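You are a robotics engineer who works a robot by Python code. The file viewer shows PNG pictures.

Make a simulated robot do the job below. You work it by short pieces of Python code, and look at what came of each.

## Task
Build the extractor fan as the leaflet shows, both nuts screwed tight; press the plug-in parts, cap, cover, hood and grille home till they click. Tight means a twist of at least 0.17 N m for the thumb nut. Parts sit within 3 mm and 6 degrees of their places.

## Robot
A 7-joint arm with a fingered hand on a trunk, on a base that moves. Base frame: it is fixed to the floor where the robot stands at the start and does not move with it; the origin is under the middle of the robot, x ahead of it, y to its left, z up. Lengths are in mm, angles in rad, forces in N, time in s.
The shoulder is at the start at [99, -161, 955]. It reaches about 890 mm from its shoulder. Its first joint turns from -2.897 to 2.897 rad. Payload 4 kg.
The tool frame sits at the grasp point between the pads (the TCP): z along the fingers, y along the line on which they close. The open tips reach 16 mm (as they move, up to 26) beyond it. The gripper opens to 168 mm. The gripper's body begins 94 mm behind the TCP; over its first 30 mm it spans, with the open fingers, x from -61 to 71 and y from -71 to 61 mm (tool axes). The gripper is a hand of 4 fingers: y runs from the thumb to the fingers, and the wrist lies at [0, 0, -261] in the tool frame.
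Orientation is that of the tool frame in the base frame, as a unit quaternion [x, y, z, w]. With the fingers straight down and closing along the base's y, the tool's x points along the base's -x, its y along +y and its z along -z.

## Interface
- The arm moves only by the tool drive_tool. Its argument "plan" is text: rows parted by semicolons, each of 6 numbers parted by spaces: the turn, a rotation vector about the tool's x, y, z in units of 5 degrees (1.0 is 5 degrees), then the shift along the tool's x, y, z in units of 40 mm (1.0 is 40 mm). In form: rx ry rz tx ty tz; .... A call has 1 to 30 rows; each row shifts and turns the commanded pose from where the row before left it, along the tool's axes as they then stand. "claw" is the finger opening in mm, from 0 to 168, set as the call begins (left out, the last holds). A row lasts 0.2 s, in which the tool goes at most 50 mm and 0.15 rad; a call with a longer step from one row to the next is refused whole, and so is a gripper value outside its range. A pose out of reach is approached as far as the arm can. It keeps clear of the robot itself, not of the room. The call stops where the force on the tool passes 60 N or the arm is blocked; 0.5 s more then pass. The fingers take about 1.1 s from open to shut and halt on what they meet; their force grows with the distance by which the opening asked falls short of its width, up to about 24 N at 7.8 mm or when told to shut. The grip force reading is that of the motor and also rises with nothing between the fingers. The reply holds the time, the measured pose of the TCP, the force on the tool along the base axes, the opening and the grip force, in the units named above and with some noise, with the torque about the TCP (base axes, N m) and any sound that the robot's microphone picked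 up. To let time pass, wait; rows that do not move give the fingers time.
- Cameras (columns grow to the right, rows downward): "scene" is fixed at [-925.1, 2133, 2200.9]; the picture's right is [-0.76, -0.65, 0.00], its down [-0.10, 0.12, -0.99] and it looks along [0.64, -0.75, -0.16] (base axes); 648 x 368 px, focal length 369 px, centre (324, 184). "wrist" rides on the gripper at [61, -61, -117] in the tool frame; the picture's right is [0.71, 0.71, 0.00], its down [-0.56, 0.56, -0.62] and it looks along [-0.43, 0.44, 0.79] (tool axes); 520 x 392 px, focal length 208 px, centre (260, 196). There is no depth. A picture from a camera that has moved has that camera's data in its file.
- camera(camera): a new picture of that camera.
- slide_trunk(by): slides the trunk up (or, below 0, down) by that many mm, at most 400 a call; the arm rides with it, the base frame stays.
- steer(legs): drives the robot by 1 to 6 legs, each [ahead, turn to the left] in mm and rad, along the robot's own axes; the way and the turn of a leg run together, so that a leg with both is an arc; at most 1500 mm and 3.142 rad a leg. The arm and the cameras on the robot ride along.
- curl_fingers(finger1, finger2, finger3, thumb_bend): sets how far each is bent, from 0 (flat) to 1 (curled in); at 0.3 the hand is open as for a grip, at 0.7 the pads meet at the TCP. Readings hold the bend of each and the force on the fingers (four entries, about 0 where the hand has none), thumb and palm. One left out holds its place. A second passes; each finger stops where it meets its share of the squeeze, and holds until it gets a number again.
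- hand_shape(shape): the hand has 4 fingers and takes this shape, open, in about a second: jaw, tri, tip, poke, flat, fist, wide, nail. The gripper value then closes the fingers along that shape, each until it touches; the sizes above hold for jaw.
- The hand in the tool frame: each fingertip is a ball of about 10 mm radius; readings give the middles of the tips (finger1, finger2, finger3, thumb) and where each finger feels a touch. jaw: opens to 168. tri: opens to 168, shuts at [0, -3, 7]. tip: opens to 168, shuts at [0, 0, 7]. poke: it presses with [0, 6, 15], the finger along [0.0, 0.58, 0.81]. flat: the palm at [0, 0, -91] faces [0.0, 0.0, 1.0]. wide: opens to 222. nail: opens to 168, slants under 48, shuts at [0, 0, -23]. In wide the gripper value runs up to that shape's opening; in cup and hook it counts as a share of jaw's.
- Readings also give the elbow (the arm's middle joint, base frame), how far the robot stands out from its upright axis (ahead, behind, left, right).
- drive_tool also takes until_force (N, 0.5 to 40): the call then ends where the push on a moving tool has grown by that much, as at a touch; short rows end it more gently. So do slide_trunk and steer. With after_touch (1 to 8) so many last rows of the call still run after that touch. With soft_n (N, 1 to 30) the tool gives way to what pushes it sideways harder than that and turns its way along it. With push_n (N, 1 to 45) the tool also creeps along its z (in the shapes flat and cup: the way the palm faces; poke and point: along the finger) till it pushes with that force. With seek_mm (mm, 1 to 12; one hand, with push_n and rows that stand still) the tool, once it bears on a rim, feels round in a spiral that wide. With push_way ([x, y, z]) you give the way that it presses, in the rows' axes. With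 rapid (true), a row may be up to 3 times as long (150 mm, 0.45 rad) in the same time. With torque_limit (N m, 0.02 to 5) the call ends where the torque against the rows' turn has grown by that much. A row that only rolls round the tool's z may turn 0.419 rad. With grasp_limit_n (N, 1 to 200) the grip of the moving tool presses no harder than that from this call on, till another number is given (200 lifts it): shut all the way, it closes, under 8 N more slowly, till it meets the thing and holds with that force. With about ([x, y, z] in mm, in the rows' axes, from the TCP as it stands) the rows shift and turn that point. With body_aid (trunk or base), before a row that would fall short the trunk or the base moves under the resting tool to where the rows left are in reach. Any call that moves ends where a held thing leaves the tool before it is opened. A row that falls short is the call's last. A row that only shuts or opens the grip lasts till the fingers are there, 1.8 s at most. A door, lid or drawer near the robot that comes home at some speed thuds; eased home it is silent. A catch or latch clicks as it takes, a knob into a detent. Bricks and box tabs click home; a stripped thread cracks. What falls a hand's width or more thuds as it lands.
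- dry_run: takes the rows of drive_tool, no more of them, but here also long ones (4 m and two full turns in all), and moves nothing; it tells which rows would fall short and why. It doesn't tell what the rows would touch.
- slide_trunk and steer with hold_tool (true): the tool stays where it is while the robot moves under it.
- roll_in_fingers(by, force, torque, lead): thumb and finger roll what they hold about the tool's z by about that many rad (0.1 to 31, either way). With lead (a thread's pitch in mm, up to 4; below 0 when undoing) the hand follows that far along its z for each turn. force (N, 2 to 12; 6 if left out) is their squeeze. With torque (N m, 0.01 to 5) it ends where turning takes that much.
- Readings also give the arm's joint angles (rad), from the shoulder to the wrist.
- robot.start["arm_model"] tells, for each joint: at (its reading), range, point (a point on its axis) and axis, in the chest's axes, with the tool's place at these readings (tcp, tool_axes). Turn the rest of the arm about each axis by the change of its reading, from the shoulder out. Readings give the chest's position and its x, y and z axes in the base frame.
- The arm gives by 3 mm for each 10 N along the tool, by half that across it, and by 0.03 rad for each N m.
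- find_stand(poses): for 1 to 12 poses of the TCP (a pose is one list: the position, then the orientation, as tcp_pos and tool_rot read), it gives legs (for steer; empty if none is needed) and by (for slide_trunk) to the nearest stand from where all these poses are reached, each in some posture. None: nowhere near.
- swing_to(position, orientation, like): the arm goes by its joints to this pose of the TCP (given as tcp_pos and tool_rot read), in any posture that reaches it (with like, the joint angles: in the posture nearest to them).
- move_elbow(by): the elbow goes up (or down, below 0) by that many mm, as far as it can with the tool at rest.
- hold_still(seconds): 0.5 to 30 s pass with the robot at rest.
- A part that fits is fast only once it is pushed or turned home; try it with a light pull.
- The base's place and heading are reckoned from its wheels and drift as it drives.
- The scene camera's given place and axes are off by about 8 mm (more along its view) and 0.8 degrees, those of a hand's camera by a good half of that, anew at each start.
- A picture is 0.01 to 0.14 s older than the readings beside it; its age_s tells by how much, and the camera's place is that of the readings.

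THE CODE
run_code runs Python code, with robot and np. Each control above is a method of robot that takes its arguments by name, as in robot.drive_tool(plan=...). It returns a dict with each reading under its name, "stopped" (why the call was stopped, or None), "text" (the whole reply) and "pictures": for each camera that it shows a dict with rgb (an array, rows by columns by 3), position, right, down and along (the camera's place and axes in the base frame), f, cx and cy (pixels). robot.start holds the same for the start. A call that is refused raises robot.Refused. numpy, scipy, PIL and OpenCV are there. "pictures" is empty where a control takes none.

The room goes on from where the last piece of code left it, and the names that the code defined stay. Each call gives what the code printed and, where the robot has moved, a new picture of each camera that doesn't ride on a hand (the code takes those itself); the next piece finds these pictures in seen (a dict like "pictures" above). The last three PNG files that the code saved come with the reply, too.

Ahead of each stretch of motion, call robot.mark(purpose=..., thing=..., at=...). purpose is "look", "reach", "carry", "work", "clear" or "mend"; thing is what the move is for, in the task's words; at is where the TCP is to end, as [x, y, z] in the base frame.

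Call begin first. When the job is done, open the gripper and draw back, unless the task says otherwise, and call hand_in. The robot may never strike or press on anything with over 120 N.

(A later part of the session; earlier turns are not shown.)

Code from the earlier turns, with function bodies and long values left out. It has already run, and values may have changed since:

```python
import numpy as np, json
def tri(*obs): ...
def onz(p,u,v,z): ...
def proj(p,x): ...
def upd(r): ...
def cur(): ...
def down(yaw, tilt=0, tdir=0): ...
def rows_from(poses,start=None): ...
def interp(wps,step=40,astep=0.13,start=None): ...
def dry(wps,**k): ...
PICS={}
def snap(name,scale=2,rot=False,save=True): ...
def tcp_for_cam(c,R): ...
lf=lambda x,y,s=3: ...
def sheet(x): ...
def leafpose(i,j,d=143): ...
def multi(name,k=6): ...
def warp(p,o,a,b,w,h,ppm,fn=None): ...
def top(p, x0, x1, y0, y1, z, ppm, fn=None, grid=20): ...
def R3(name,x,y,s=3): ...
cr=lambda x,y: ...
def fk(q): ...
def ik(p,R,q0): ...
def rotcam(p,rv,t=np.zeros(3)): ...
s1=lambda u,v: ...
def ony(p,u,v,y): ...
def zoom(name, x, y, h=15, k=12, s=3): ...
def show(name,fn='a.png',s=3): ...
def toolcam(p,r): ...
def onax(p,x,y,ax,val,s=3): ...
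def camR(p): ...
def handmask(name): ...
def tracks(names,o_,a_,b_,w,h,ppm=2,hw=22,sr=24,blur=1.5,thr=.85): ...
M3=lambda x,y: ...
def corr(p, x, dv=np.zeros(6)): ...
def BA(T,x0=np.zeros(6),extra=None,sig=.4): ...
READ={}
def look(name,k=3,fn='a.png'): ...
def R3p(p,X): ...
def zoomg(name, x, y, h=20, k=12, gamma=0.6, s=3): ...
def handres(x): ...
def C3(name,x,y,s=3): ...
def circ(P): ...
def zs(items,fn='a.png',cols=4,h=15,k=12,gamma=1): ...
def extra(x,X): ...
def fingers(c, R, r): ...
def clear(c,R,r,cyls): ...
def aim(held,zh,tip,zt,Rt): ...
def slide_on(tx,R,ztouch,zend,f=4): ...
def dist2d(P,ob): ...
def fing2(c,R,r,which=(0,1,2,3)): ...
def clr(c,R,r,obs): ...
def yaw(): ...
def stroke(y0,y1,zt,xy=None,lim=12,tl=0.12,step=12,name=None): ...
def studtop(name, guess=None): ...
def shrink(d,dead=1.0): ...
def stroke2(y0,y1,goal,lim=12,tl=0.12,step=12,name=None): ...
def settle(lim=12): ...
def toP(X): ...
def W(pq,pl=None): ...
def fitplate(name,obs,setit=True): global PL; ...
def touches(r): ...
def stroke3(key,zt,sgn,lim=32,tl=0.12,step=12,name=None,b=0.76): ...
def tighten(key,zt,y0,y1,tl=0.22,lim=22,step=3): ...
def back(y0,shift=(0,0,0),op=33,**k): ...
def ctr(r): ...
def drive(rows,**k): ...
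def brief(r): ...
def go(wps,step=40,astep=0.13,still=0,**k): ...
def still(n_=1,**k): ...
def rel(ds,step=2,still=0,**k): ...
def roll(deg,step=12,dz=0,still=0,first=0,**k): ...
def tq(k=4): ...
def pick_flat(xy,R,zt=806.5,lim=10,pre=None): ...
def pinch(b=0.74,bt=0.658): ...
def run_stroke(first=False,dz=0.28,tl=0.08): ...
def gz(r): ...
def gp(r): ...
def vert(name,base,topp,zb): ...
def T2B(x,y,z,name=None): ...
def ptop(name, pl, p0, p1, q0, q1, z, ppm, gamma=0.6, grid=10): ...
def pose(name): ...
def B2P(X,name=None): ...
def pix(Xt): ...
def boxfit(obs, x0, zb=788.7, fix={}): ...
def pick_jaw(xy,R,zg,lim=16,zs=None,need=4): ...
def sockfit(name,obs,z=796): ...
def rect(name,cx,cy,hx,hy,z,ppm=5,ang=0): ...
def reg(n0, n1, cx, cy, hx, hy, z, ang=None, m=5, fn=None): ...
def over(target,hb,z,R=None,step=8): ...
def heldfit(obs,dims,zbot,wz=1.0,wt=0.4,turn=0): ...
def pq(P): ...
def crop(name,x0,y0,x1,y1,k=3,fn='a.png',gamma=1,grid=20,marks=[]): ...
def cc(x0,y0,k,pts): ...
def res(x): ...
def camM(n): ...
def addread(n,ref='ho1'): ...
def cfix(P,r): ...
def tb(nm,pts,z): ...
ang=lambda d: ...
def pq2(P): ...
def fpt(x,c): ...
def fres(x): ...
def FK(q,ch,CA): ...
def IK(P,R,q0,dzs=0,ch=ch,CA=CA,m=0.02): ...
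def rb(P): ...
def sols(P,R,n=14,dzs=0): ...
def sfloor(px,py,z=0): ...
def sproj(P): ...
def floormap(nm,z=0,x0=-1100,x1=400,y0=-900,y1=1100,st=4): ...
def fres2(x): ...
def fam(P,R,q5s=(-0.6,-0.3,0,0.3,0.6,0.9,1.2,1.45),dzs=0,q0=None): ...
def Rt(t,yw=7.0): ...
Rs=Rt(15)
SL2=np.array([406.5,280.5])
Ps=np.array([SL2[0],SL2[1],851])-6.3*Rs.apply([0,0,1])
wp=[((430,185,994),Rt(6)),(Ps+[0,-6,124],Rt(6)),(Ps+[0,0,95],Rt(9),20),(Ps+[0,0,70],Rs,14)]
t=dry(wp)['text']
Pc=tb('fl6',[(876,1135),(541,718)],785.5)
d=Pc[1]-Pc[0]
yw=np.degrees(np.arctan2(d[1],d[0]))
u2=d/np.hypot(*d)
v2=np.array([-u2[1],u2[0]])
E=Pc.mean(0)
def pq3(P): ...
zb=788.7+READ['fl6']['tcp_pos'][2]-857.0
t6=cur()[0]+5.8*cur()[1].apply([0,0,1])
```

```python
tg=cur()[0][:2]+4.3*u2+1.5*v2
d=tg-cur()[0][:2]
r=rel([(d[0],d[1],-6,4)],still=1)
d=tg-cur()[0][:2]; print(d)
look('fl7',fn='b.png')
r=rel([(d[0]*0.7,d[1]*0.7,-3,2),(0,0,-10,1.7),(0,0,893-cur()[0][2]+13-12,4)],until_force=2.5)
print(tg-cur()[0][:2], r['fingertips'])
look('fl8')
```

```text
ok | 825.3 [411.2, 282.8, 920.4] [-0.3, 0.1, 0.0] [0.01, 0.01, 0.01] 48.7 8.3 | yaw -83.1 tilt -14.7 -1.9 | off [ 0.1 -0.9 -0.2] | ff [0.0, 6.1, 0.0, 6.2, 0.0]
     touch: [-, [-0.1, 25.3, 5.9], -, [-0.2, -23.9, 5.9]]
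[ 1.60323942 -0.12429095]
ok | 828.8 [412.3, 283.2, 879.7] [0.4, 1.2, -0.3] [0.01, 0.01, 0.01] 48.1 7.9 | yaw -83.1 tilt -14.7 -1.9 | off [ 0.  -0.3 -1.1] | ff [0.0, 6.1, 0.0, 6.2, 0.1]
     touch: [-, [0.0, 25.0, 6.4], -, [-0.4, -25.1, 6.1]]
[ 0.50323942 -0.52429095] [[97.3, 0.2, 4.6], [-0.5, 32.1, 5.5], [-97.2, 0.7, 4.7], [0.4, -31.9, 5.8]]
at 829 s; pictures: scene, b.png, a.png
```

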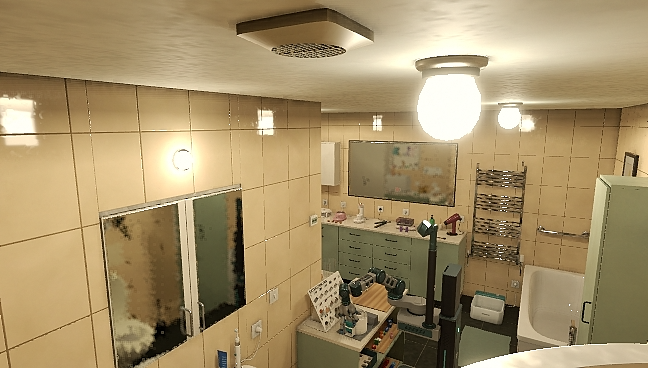

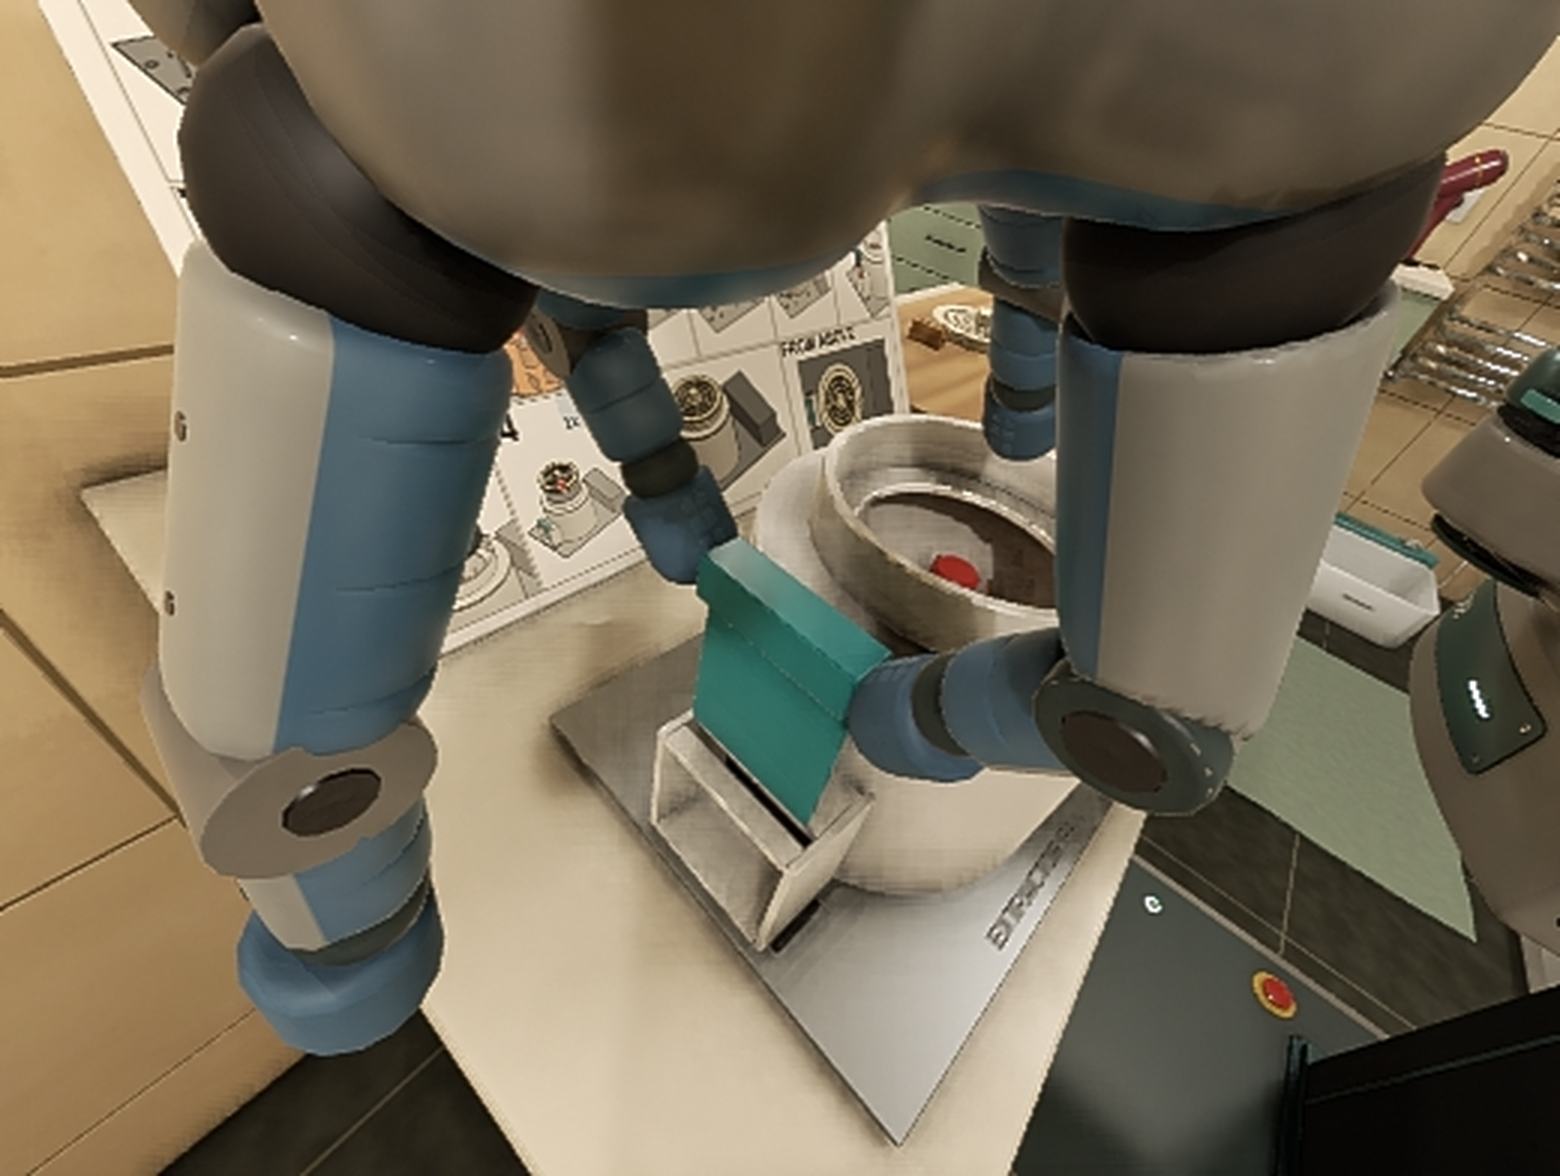

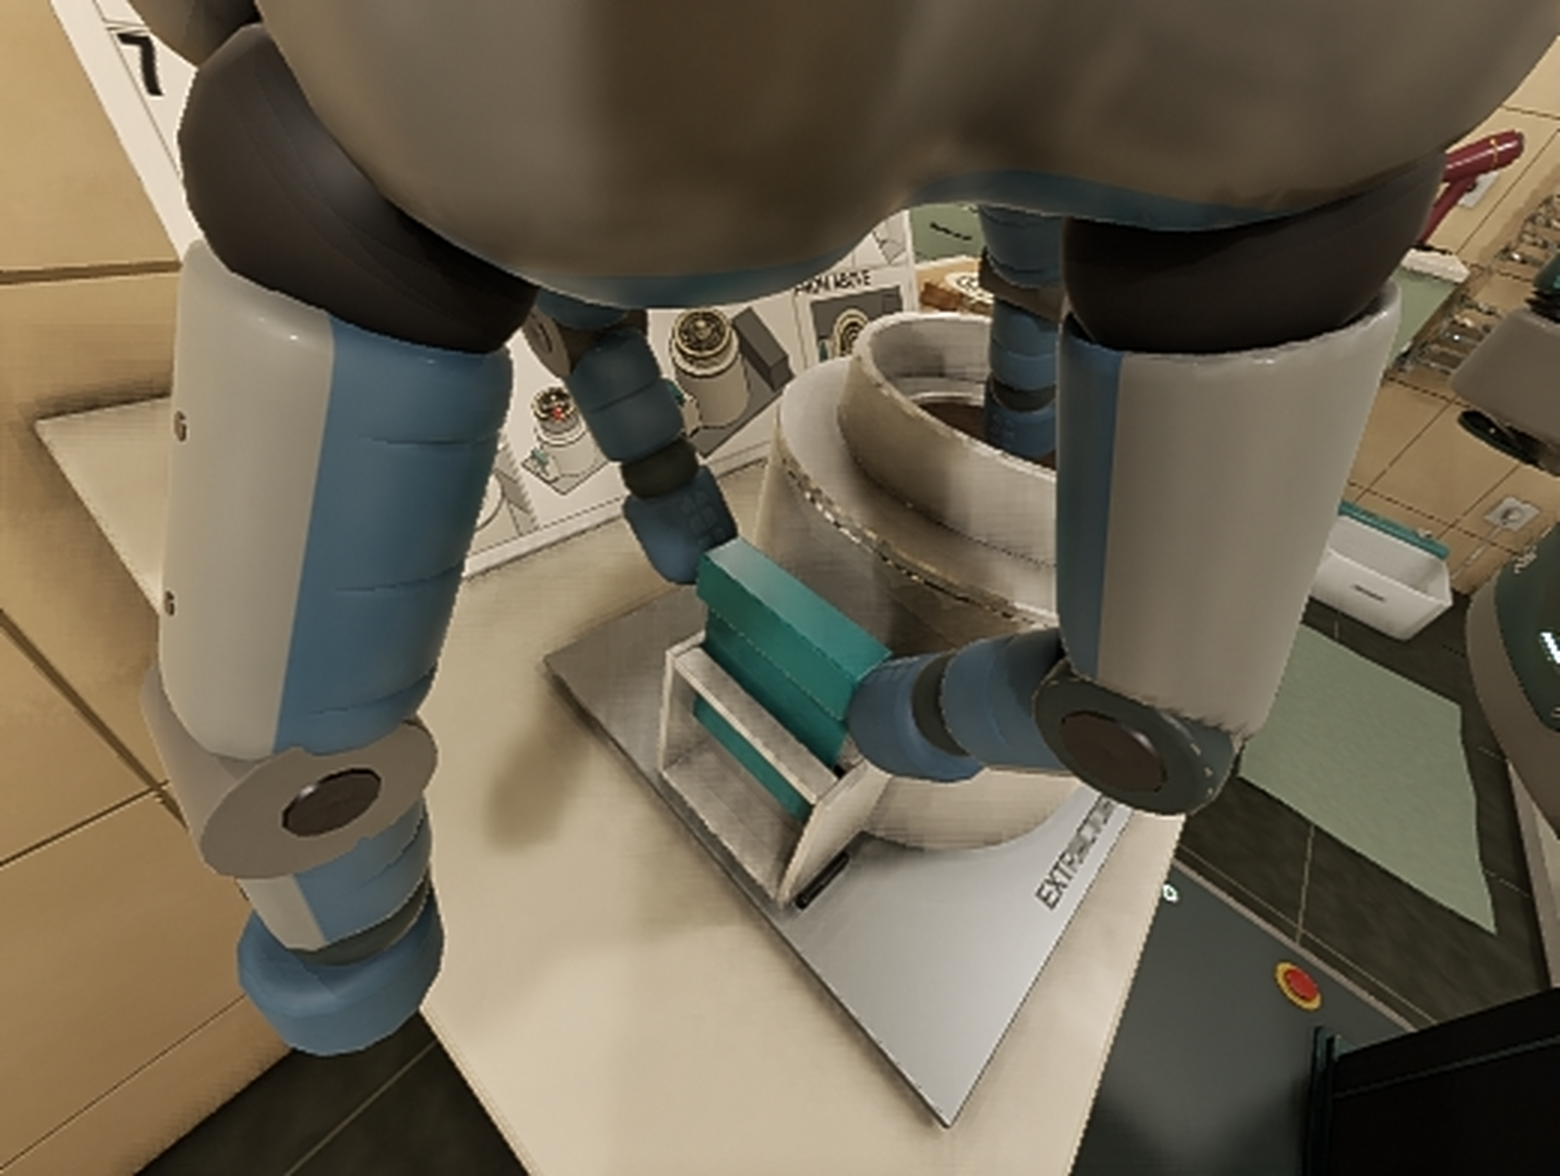

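```python
r=robot.curl_fingers(finger3=0.02); upd(r); brief(r); print(r['bend'],r['fingertips'],r['finger forces'])
ft=r['fingertips']
if ft[2][0]<-118 and min(r['finger forces'][1],r['finger forces'][4])>1.0:
    r=rel([(0,0,861.5-cur()[0][2],3)],until_force=2.5); print(r['fingertips'])
look('fl9')
```

```text
ok | 829.8 [412.2, 283.1, 879.6] [-0.6, -0.2, -0.1] [0.0, 0.08, 0.0] 87.6 6.3 | yaw -83.2 tilt -15.1 -2.0 | off [-0.1 -0.4 -1.2] | ff [0.1, 6.0, 0.0, 6.6, 0.1]
     mean force: [-0.11, -0.11, -0.25] | touch: [-, [-0.2, 25.5, 6.0], -, [-0.2, -25.4, 6.5]]
[0.27, 0.6, 0.17, 0.59] [[97.3, 0.2, 4.6], [0.2, 30.1, 6.1], [-110.3, 0.7, -2.4], [0.5, -31.8, 6.2]] [0.1, 6.0, 0.0, 0.0, 6.6, 0.1]
at 830 s; pictures: scene, a.png
```

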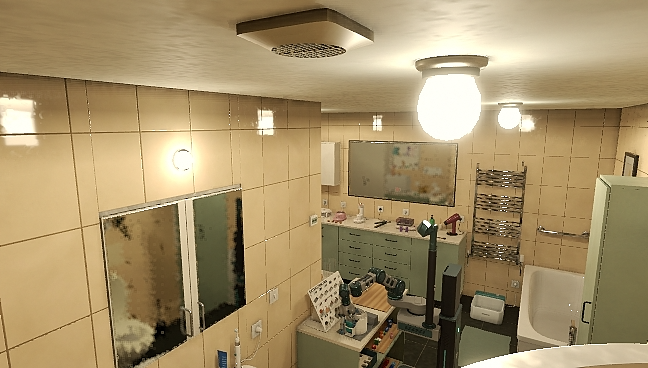

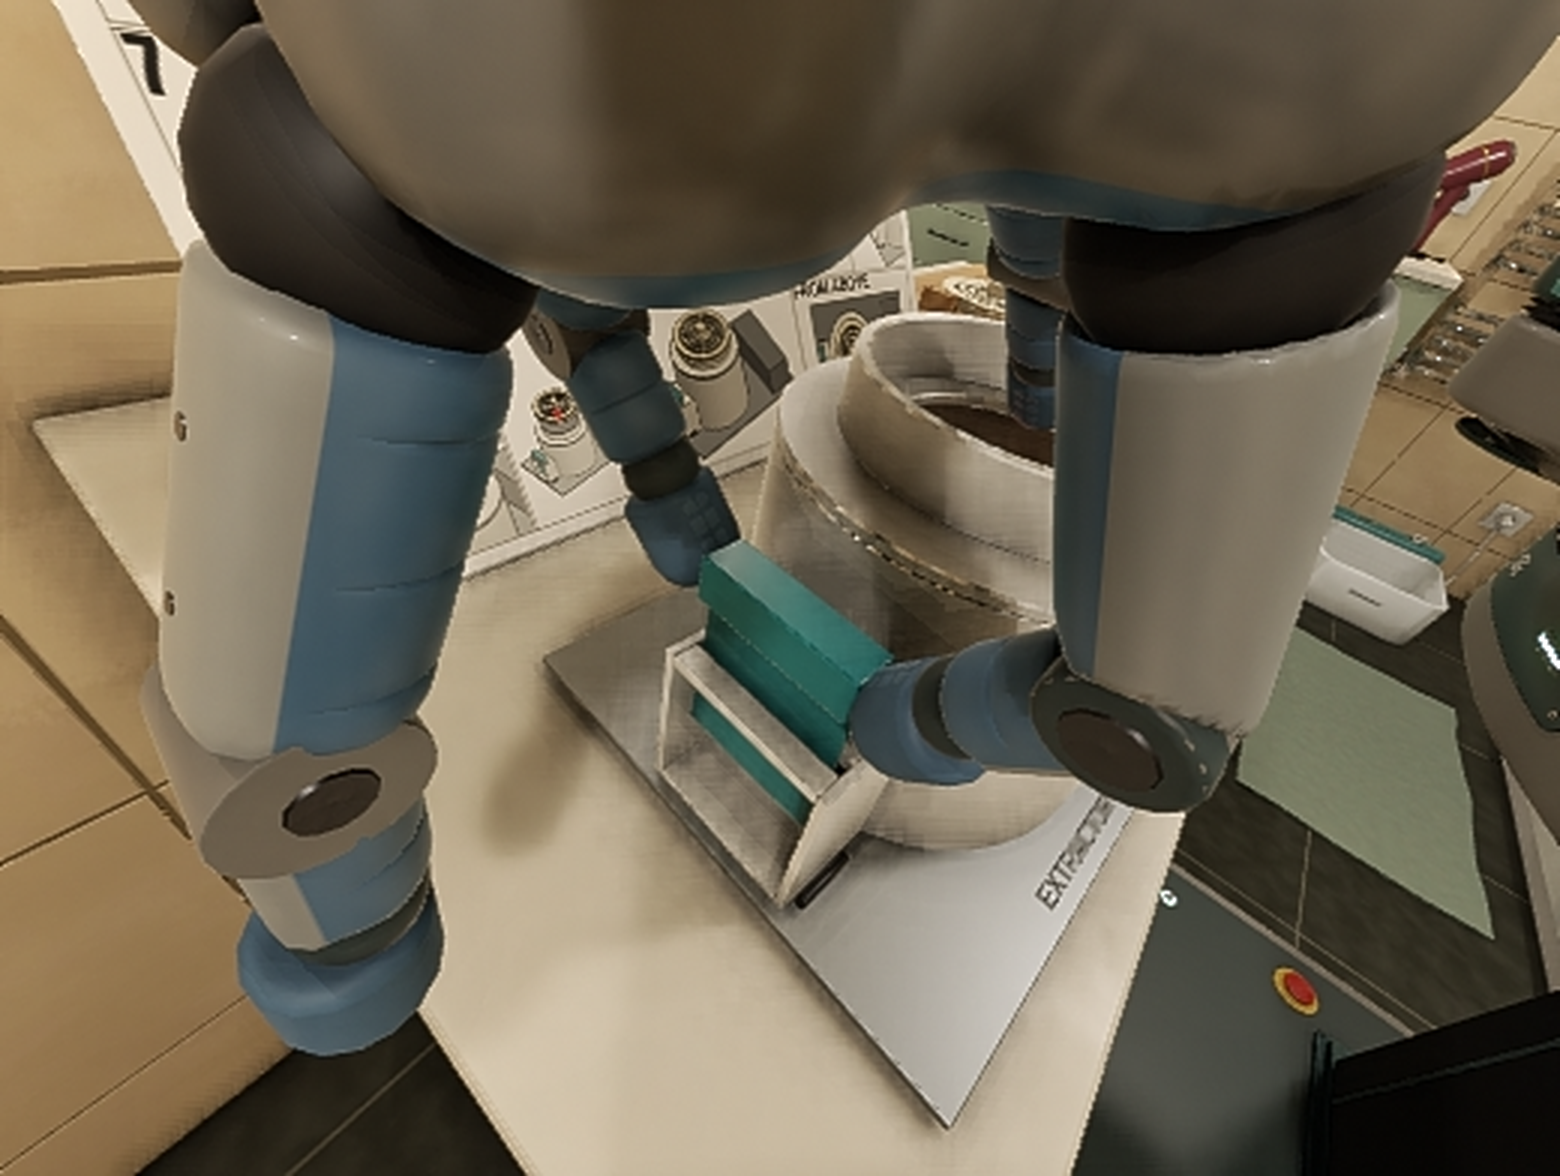

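```python
r=rel([(0,0,867-cur()[0][2],2.5)],until_force=2.5); print(r['bend'],r['fingertips'])
if r['fingertips'][2][0]<-117 and not r['stopped']:
    r=rel([(0,0,861.3-cur()[0][2],2)],until_force=2.5); print(r['fingertips'])
look('fl10')
```

```text
ok | 831.5 [412.7, 282.6, 868.3] [-0.7, 0.8, 0.5] [0.02, 0.09, -0.05] 87.6 6.0 | yaw -83.0 tilt -15.0 -2.1 | off [ 0.4 -0.9  0.1] | ff [0.0, 5.7, 0.0, 7.0, 0.0]
     touch: [-, [0.0, 25.3, 7.1], -, [0.1, -25.4, 7.2]]
[0.27, 0.6, 0.15, 0.59] [[97.3, 0.2, 4.6], [0.2, 30.1, 6.1], [-113.3, 0.6, -3.6], [0.5, -31.8, 6.2]]
at 832 s; pictures: scene, a.png
```

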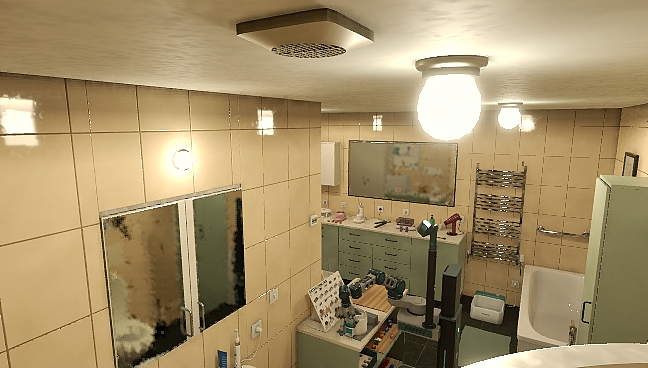

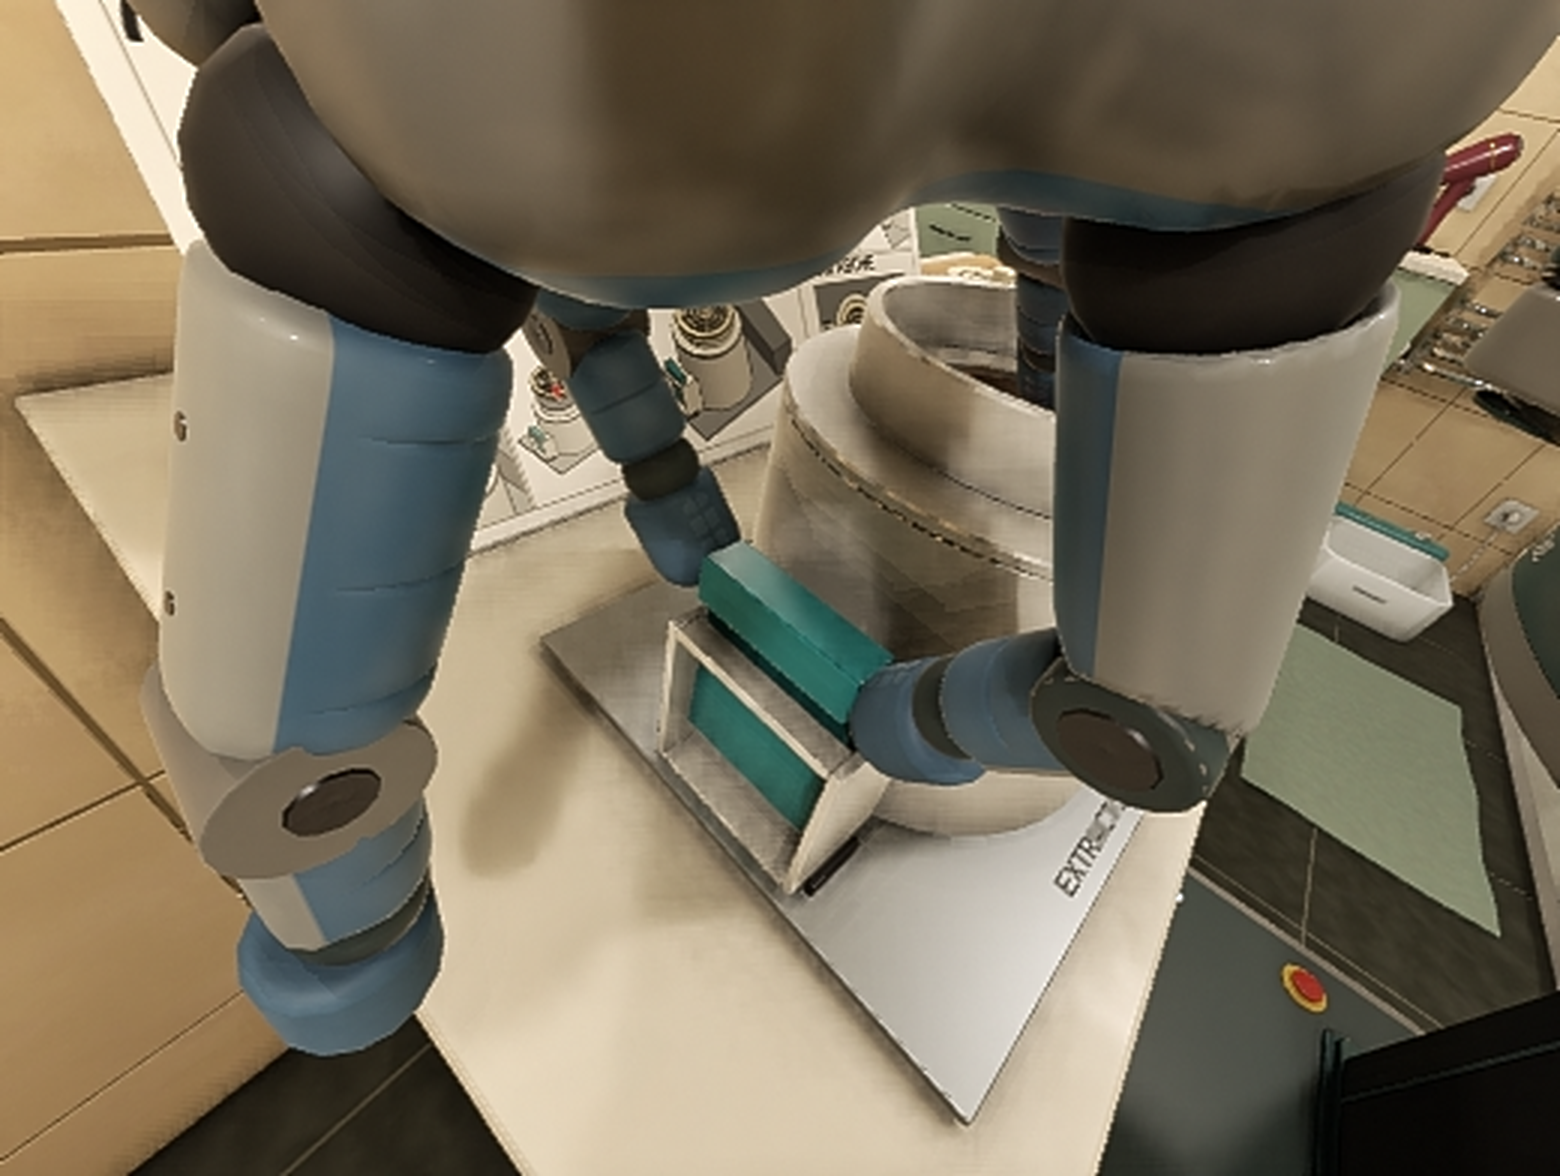

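```python
r=rel([(0,0,862.3-cur()[0][2],2)],until_force=2.5); print(r['fingertips'])
robot.mark(purpose='clear',thing='flap',at=[412.5,283,935])
r=robot.curl_fingers(finger2=0.5,thumb_bend=0.5); upd(r); brief(r); print(r['bend'],r['fingertips'])
look('fl11')
```

```text
ok | 832.5 [411.8, 282.3, 862.9] [-2.1, 1.0, -0.7] [0.01, 0.06, -0.02] 87.6 6.6 | yaw -83.2 tilt -15.1 -2.0 | off [-0.5 -1.2  0.7] | ff [0.1, 5.8, 0.0, 6.8, 0.1]
     touch: [-, [0.0, 24.7, 5.5], -, [-0.7, -24.6, 6.7]]
[[97.3, 0.2, 4.6], [0.2, 30.1, 6.1], [-113.3, 0.6, -3.6], [0.5, -31.8, 6.2]]
ok | 833.7 [412.1, 282.0, 862.9] [-0.7, -0.3, -0.6] [0.02, -0.02, 0.0] 94.4 0.0 | yaw -83.2 tilt -15.1 -2.1 | off [-0.2 -1.5  0.7] | ff [0.0, 0.0, 0.0, 0.1, 0.0]
     mean force: [-0.22, 0.03, -0.08]
[0.27, 0.54, 0.05, 0.51] [[97.3, 0.2, 4.6], [0.0, 42.9, 6.6], [-124.2, 0.0, -13.0], [0.4, -49.2, 6.5]]
at 834 s; pictures: scene, a.png
```

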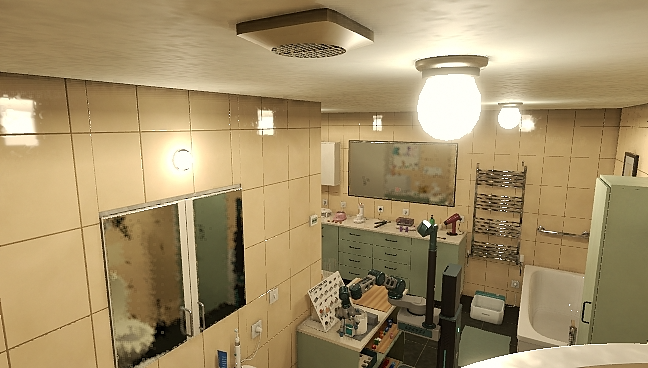

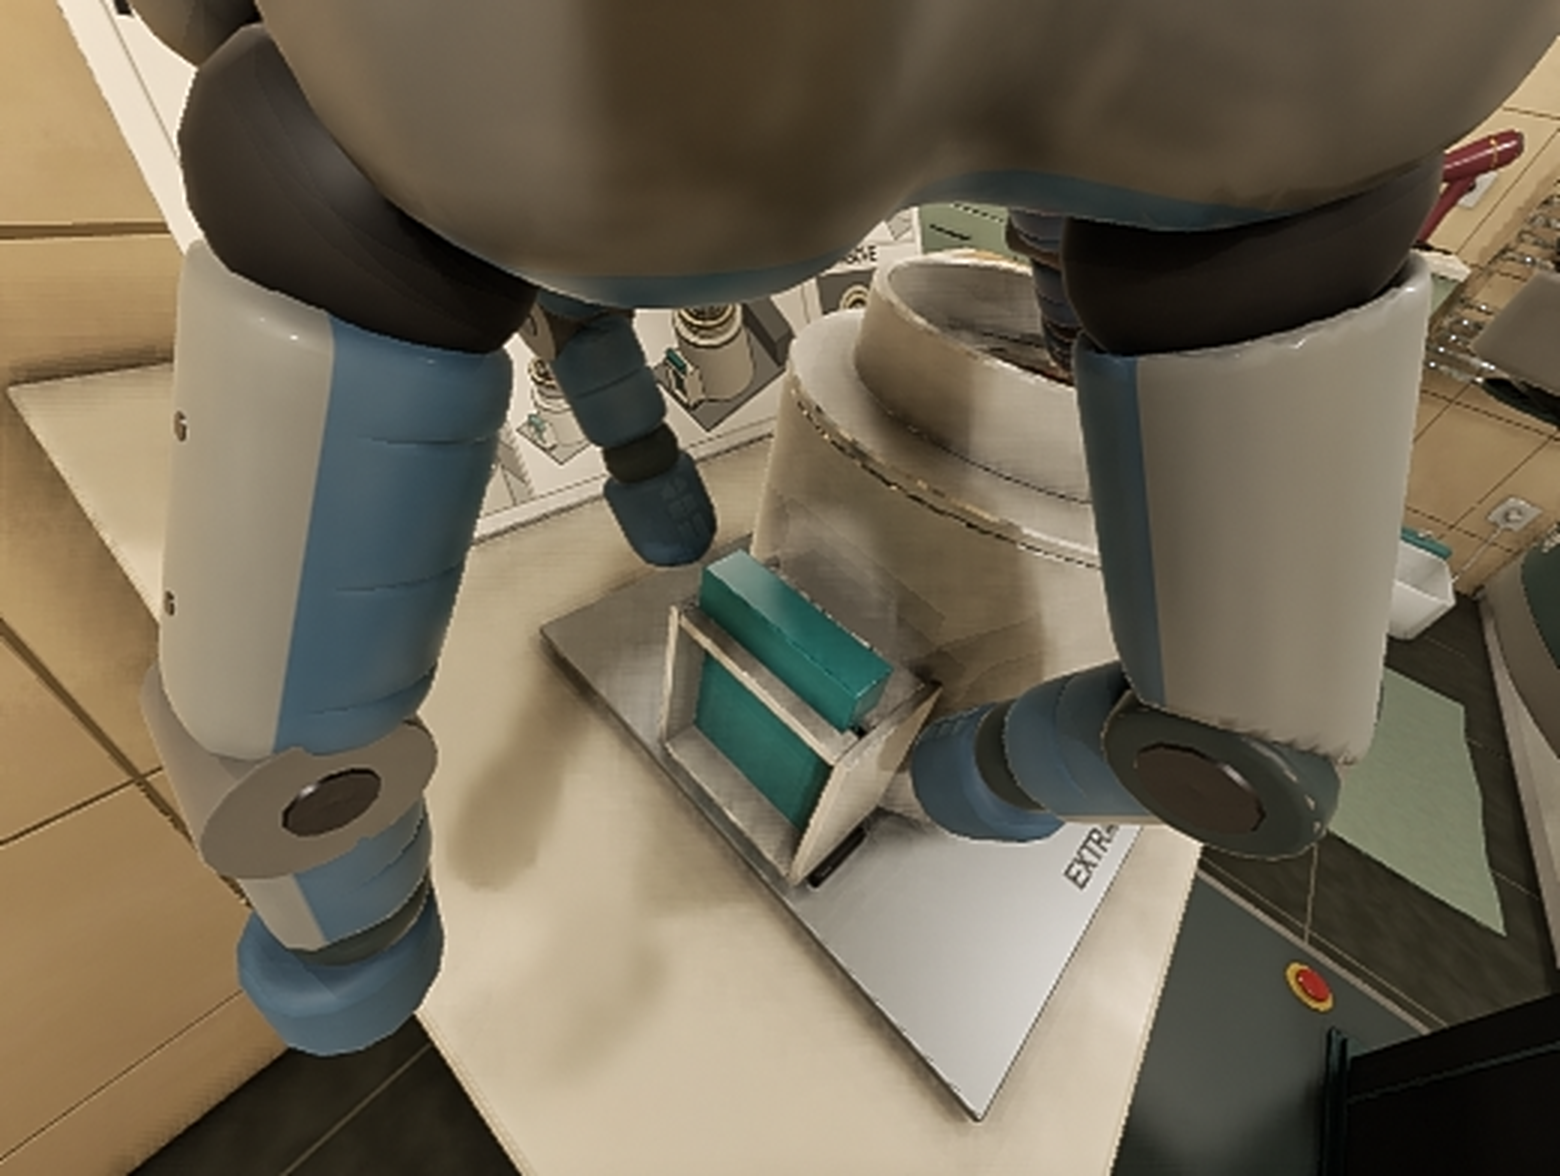

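```python
c=[]
for n_ in PICS:
    if n_ in READ:
        try:
            p=np.array(B2P((529,-510,800),n_))[:2]; cp=np.array(PICS[n_]['position']); 
            if (np.array([529,-510,800])-cp)@np.array(PICS[n_]['along'])>0 and 50<p[0]<1510 and 320<p[1]<1130: c.append((round(np.linalg.norm(cp-[529,-510,800])),n_,np.round(p).tolist()))
        except Exception as e: pass
print(sorted(c)[:14])
show('sp1','a.png'); show('ye1','b.png')
```

```text
[(190, 'b1b', [1446.0, 759.0]), (209, 'b2b', [374.0, 819.0]), (215, 'b2c', [379.0, 805.0]), (235, 'b2d', [418.0, 821.0]), (251, 'b1a', [1218.0, 826.0]), (259, 'ye2', [1415.0, 617.0]), (263, 'n2a', [888.0, 536.0]), (292, 'ye1', [1291.0, 711.0]), (371, 'sp1', [788.0, 352.0]), (411, 'parts1', [1426.0, 961.0]), (672, 'fl5', [1121.0, 546.0]), (908, 'fl11', [1255.0, 349.0]), (910, 'fl10', [1255.0, 354.0]), (911, 'fl9', [1245.0, 364.0])]
at 834 s; pictures: a.png, b.png
```

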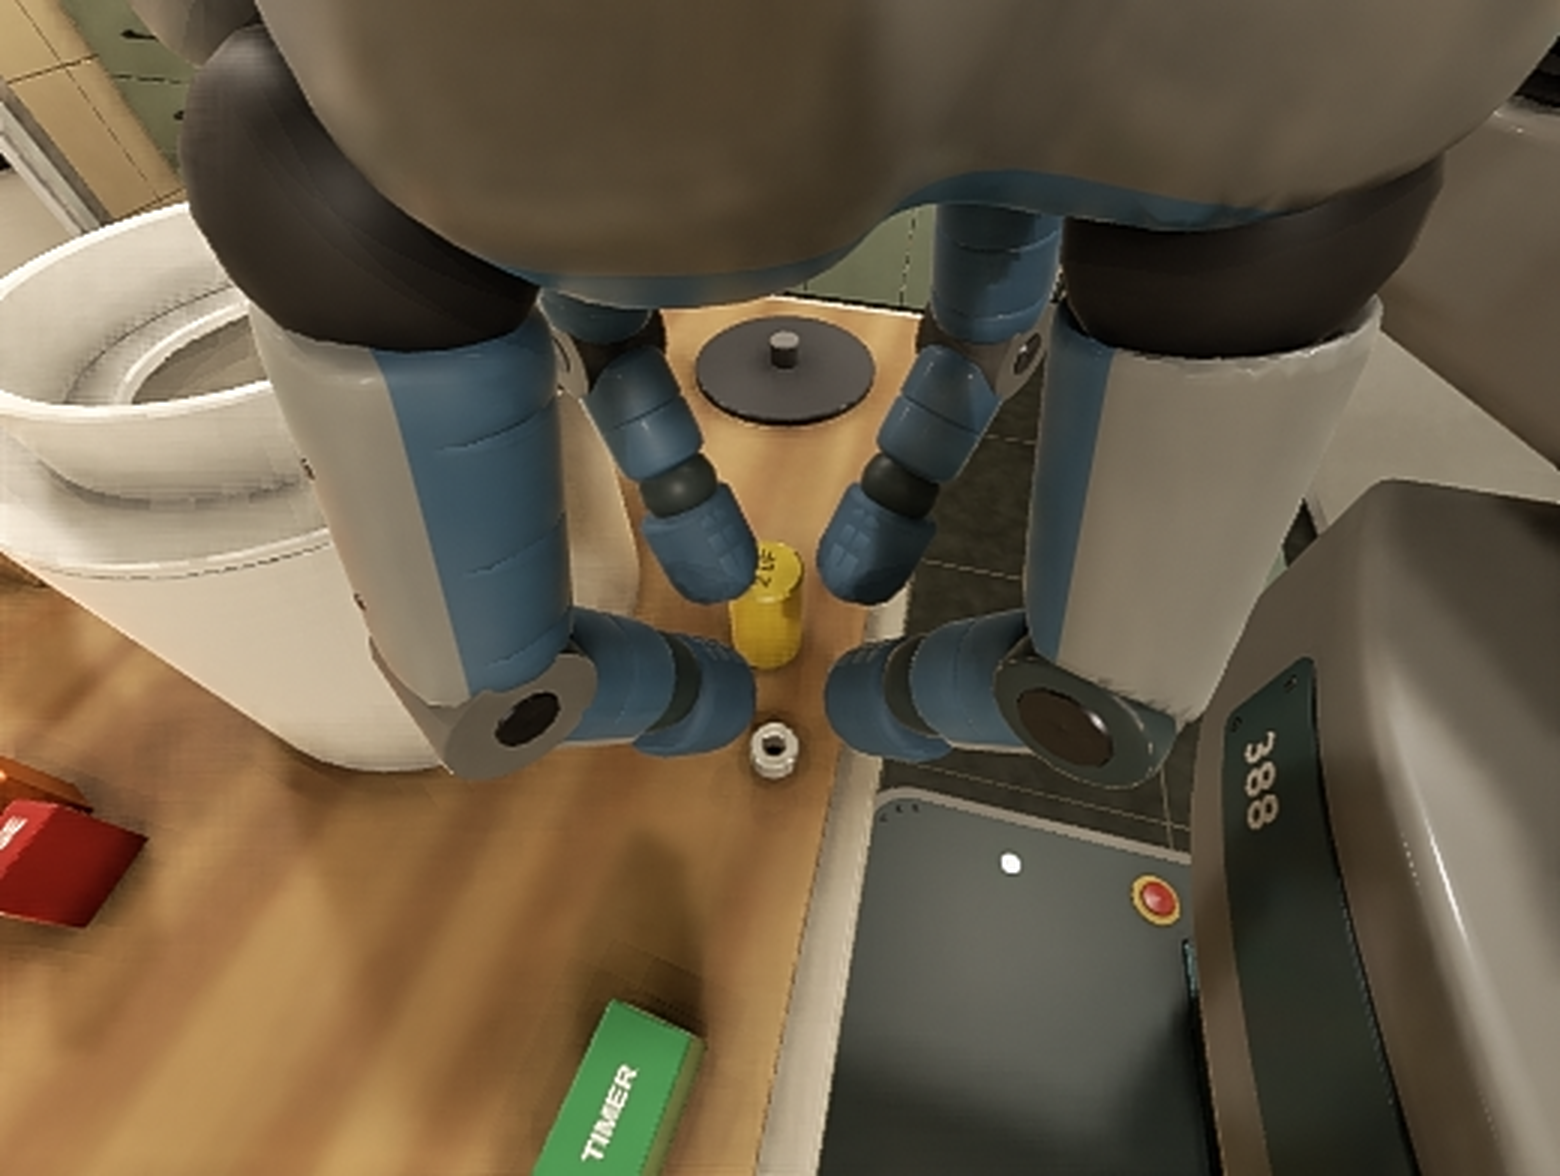

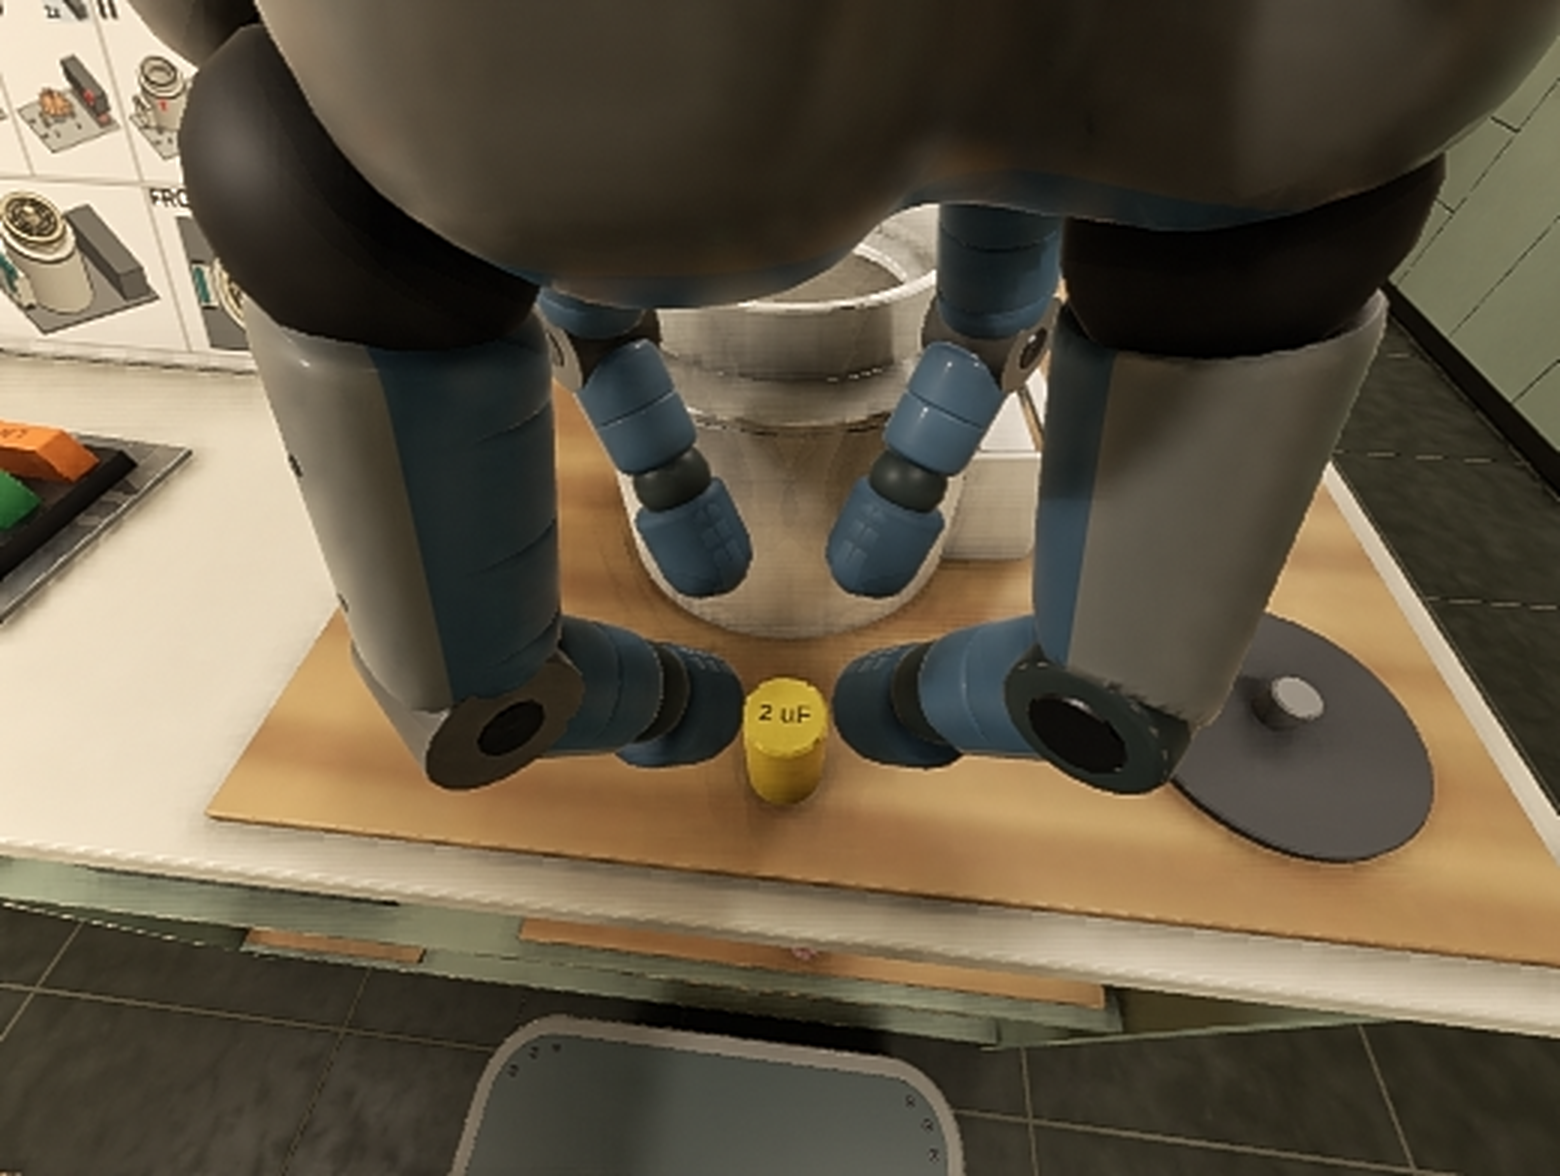

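```python
crop('sp1',680,300,890,440,6,'a.png',grid=10,gamma=0.7)
crop('ye1',1160,600,1450,880,4,'b.png',grid=10,gamma=0.7)
crop('b1a',1060,680,1400,1010,4,'c.png',grid=10,gamma=0.7)
```

```text
at 834 s; pictures: a.png, b.png, c.png
```

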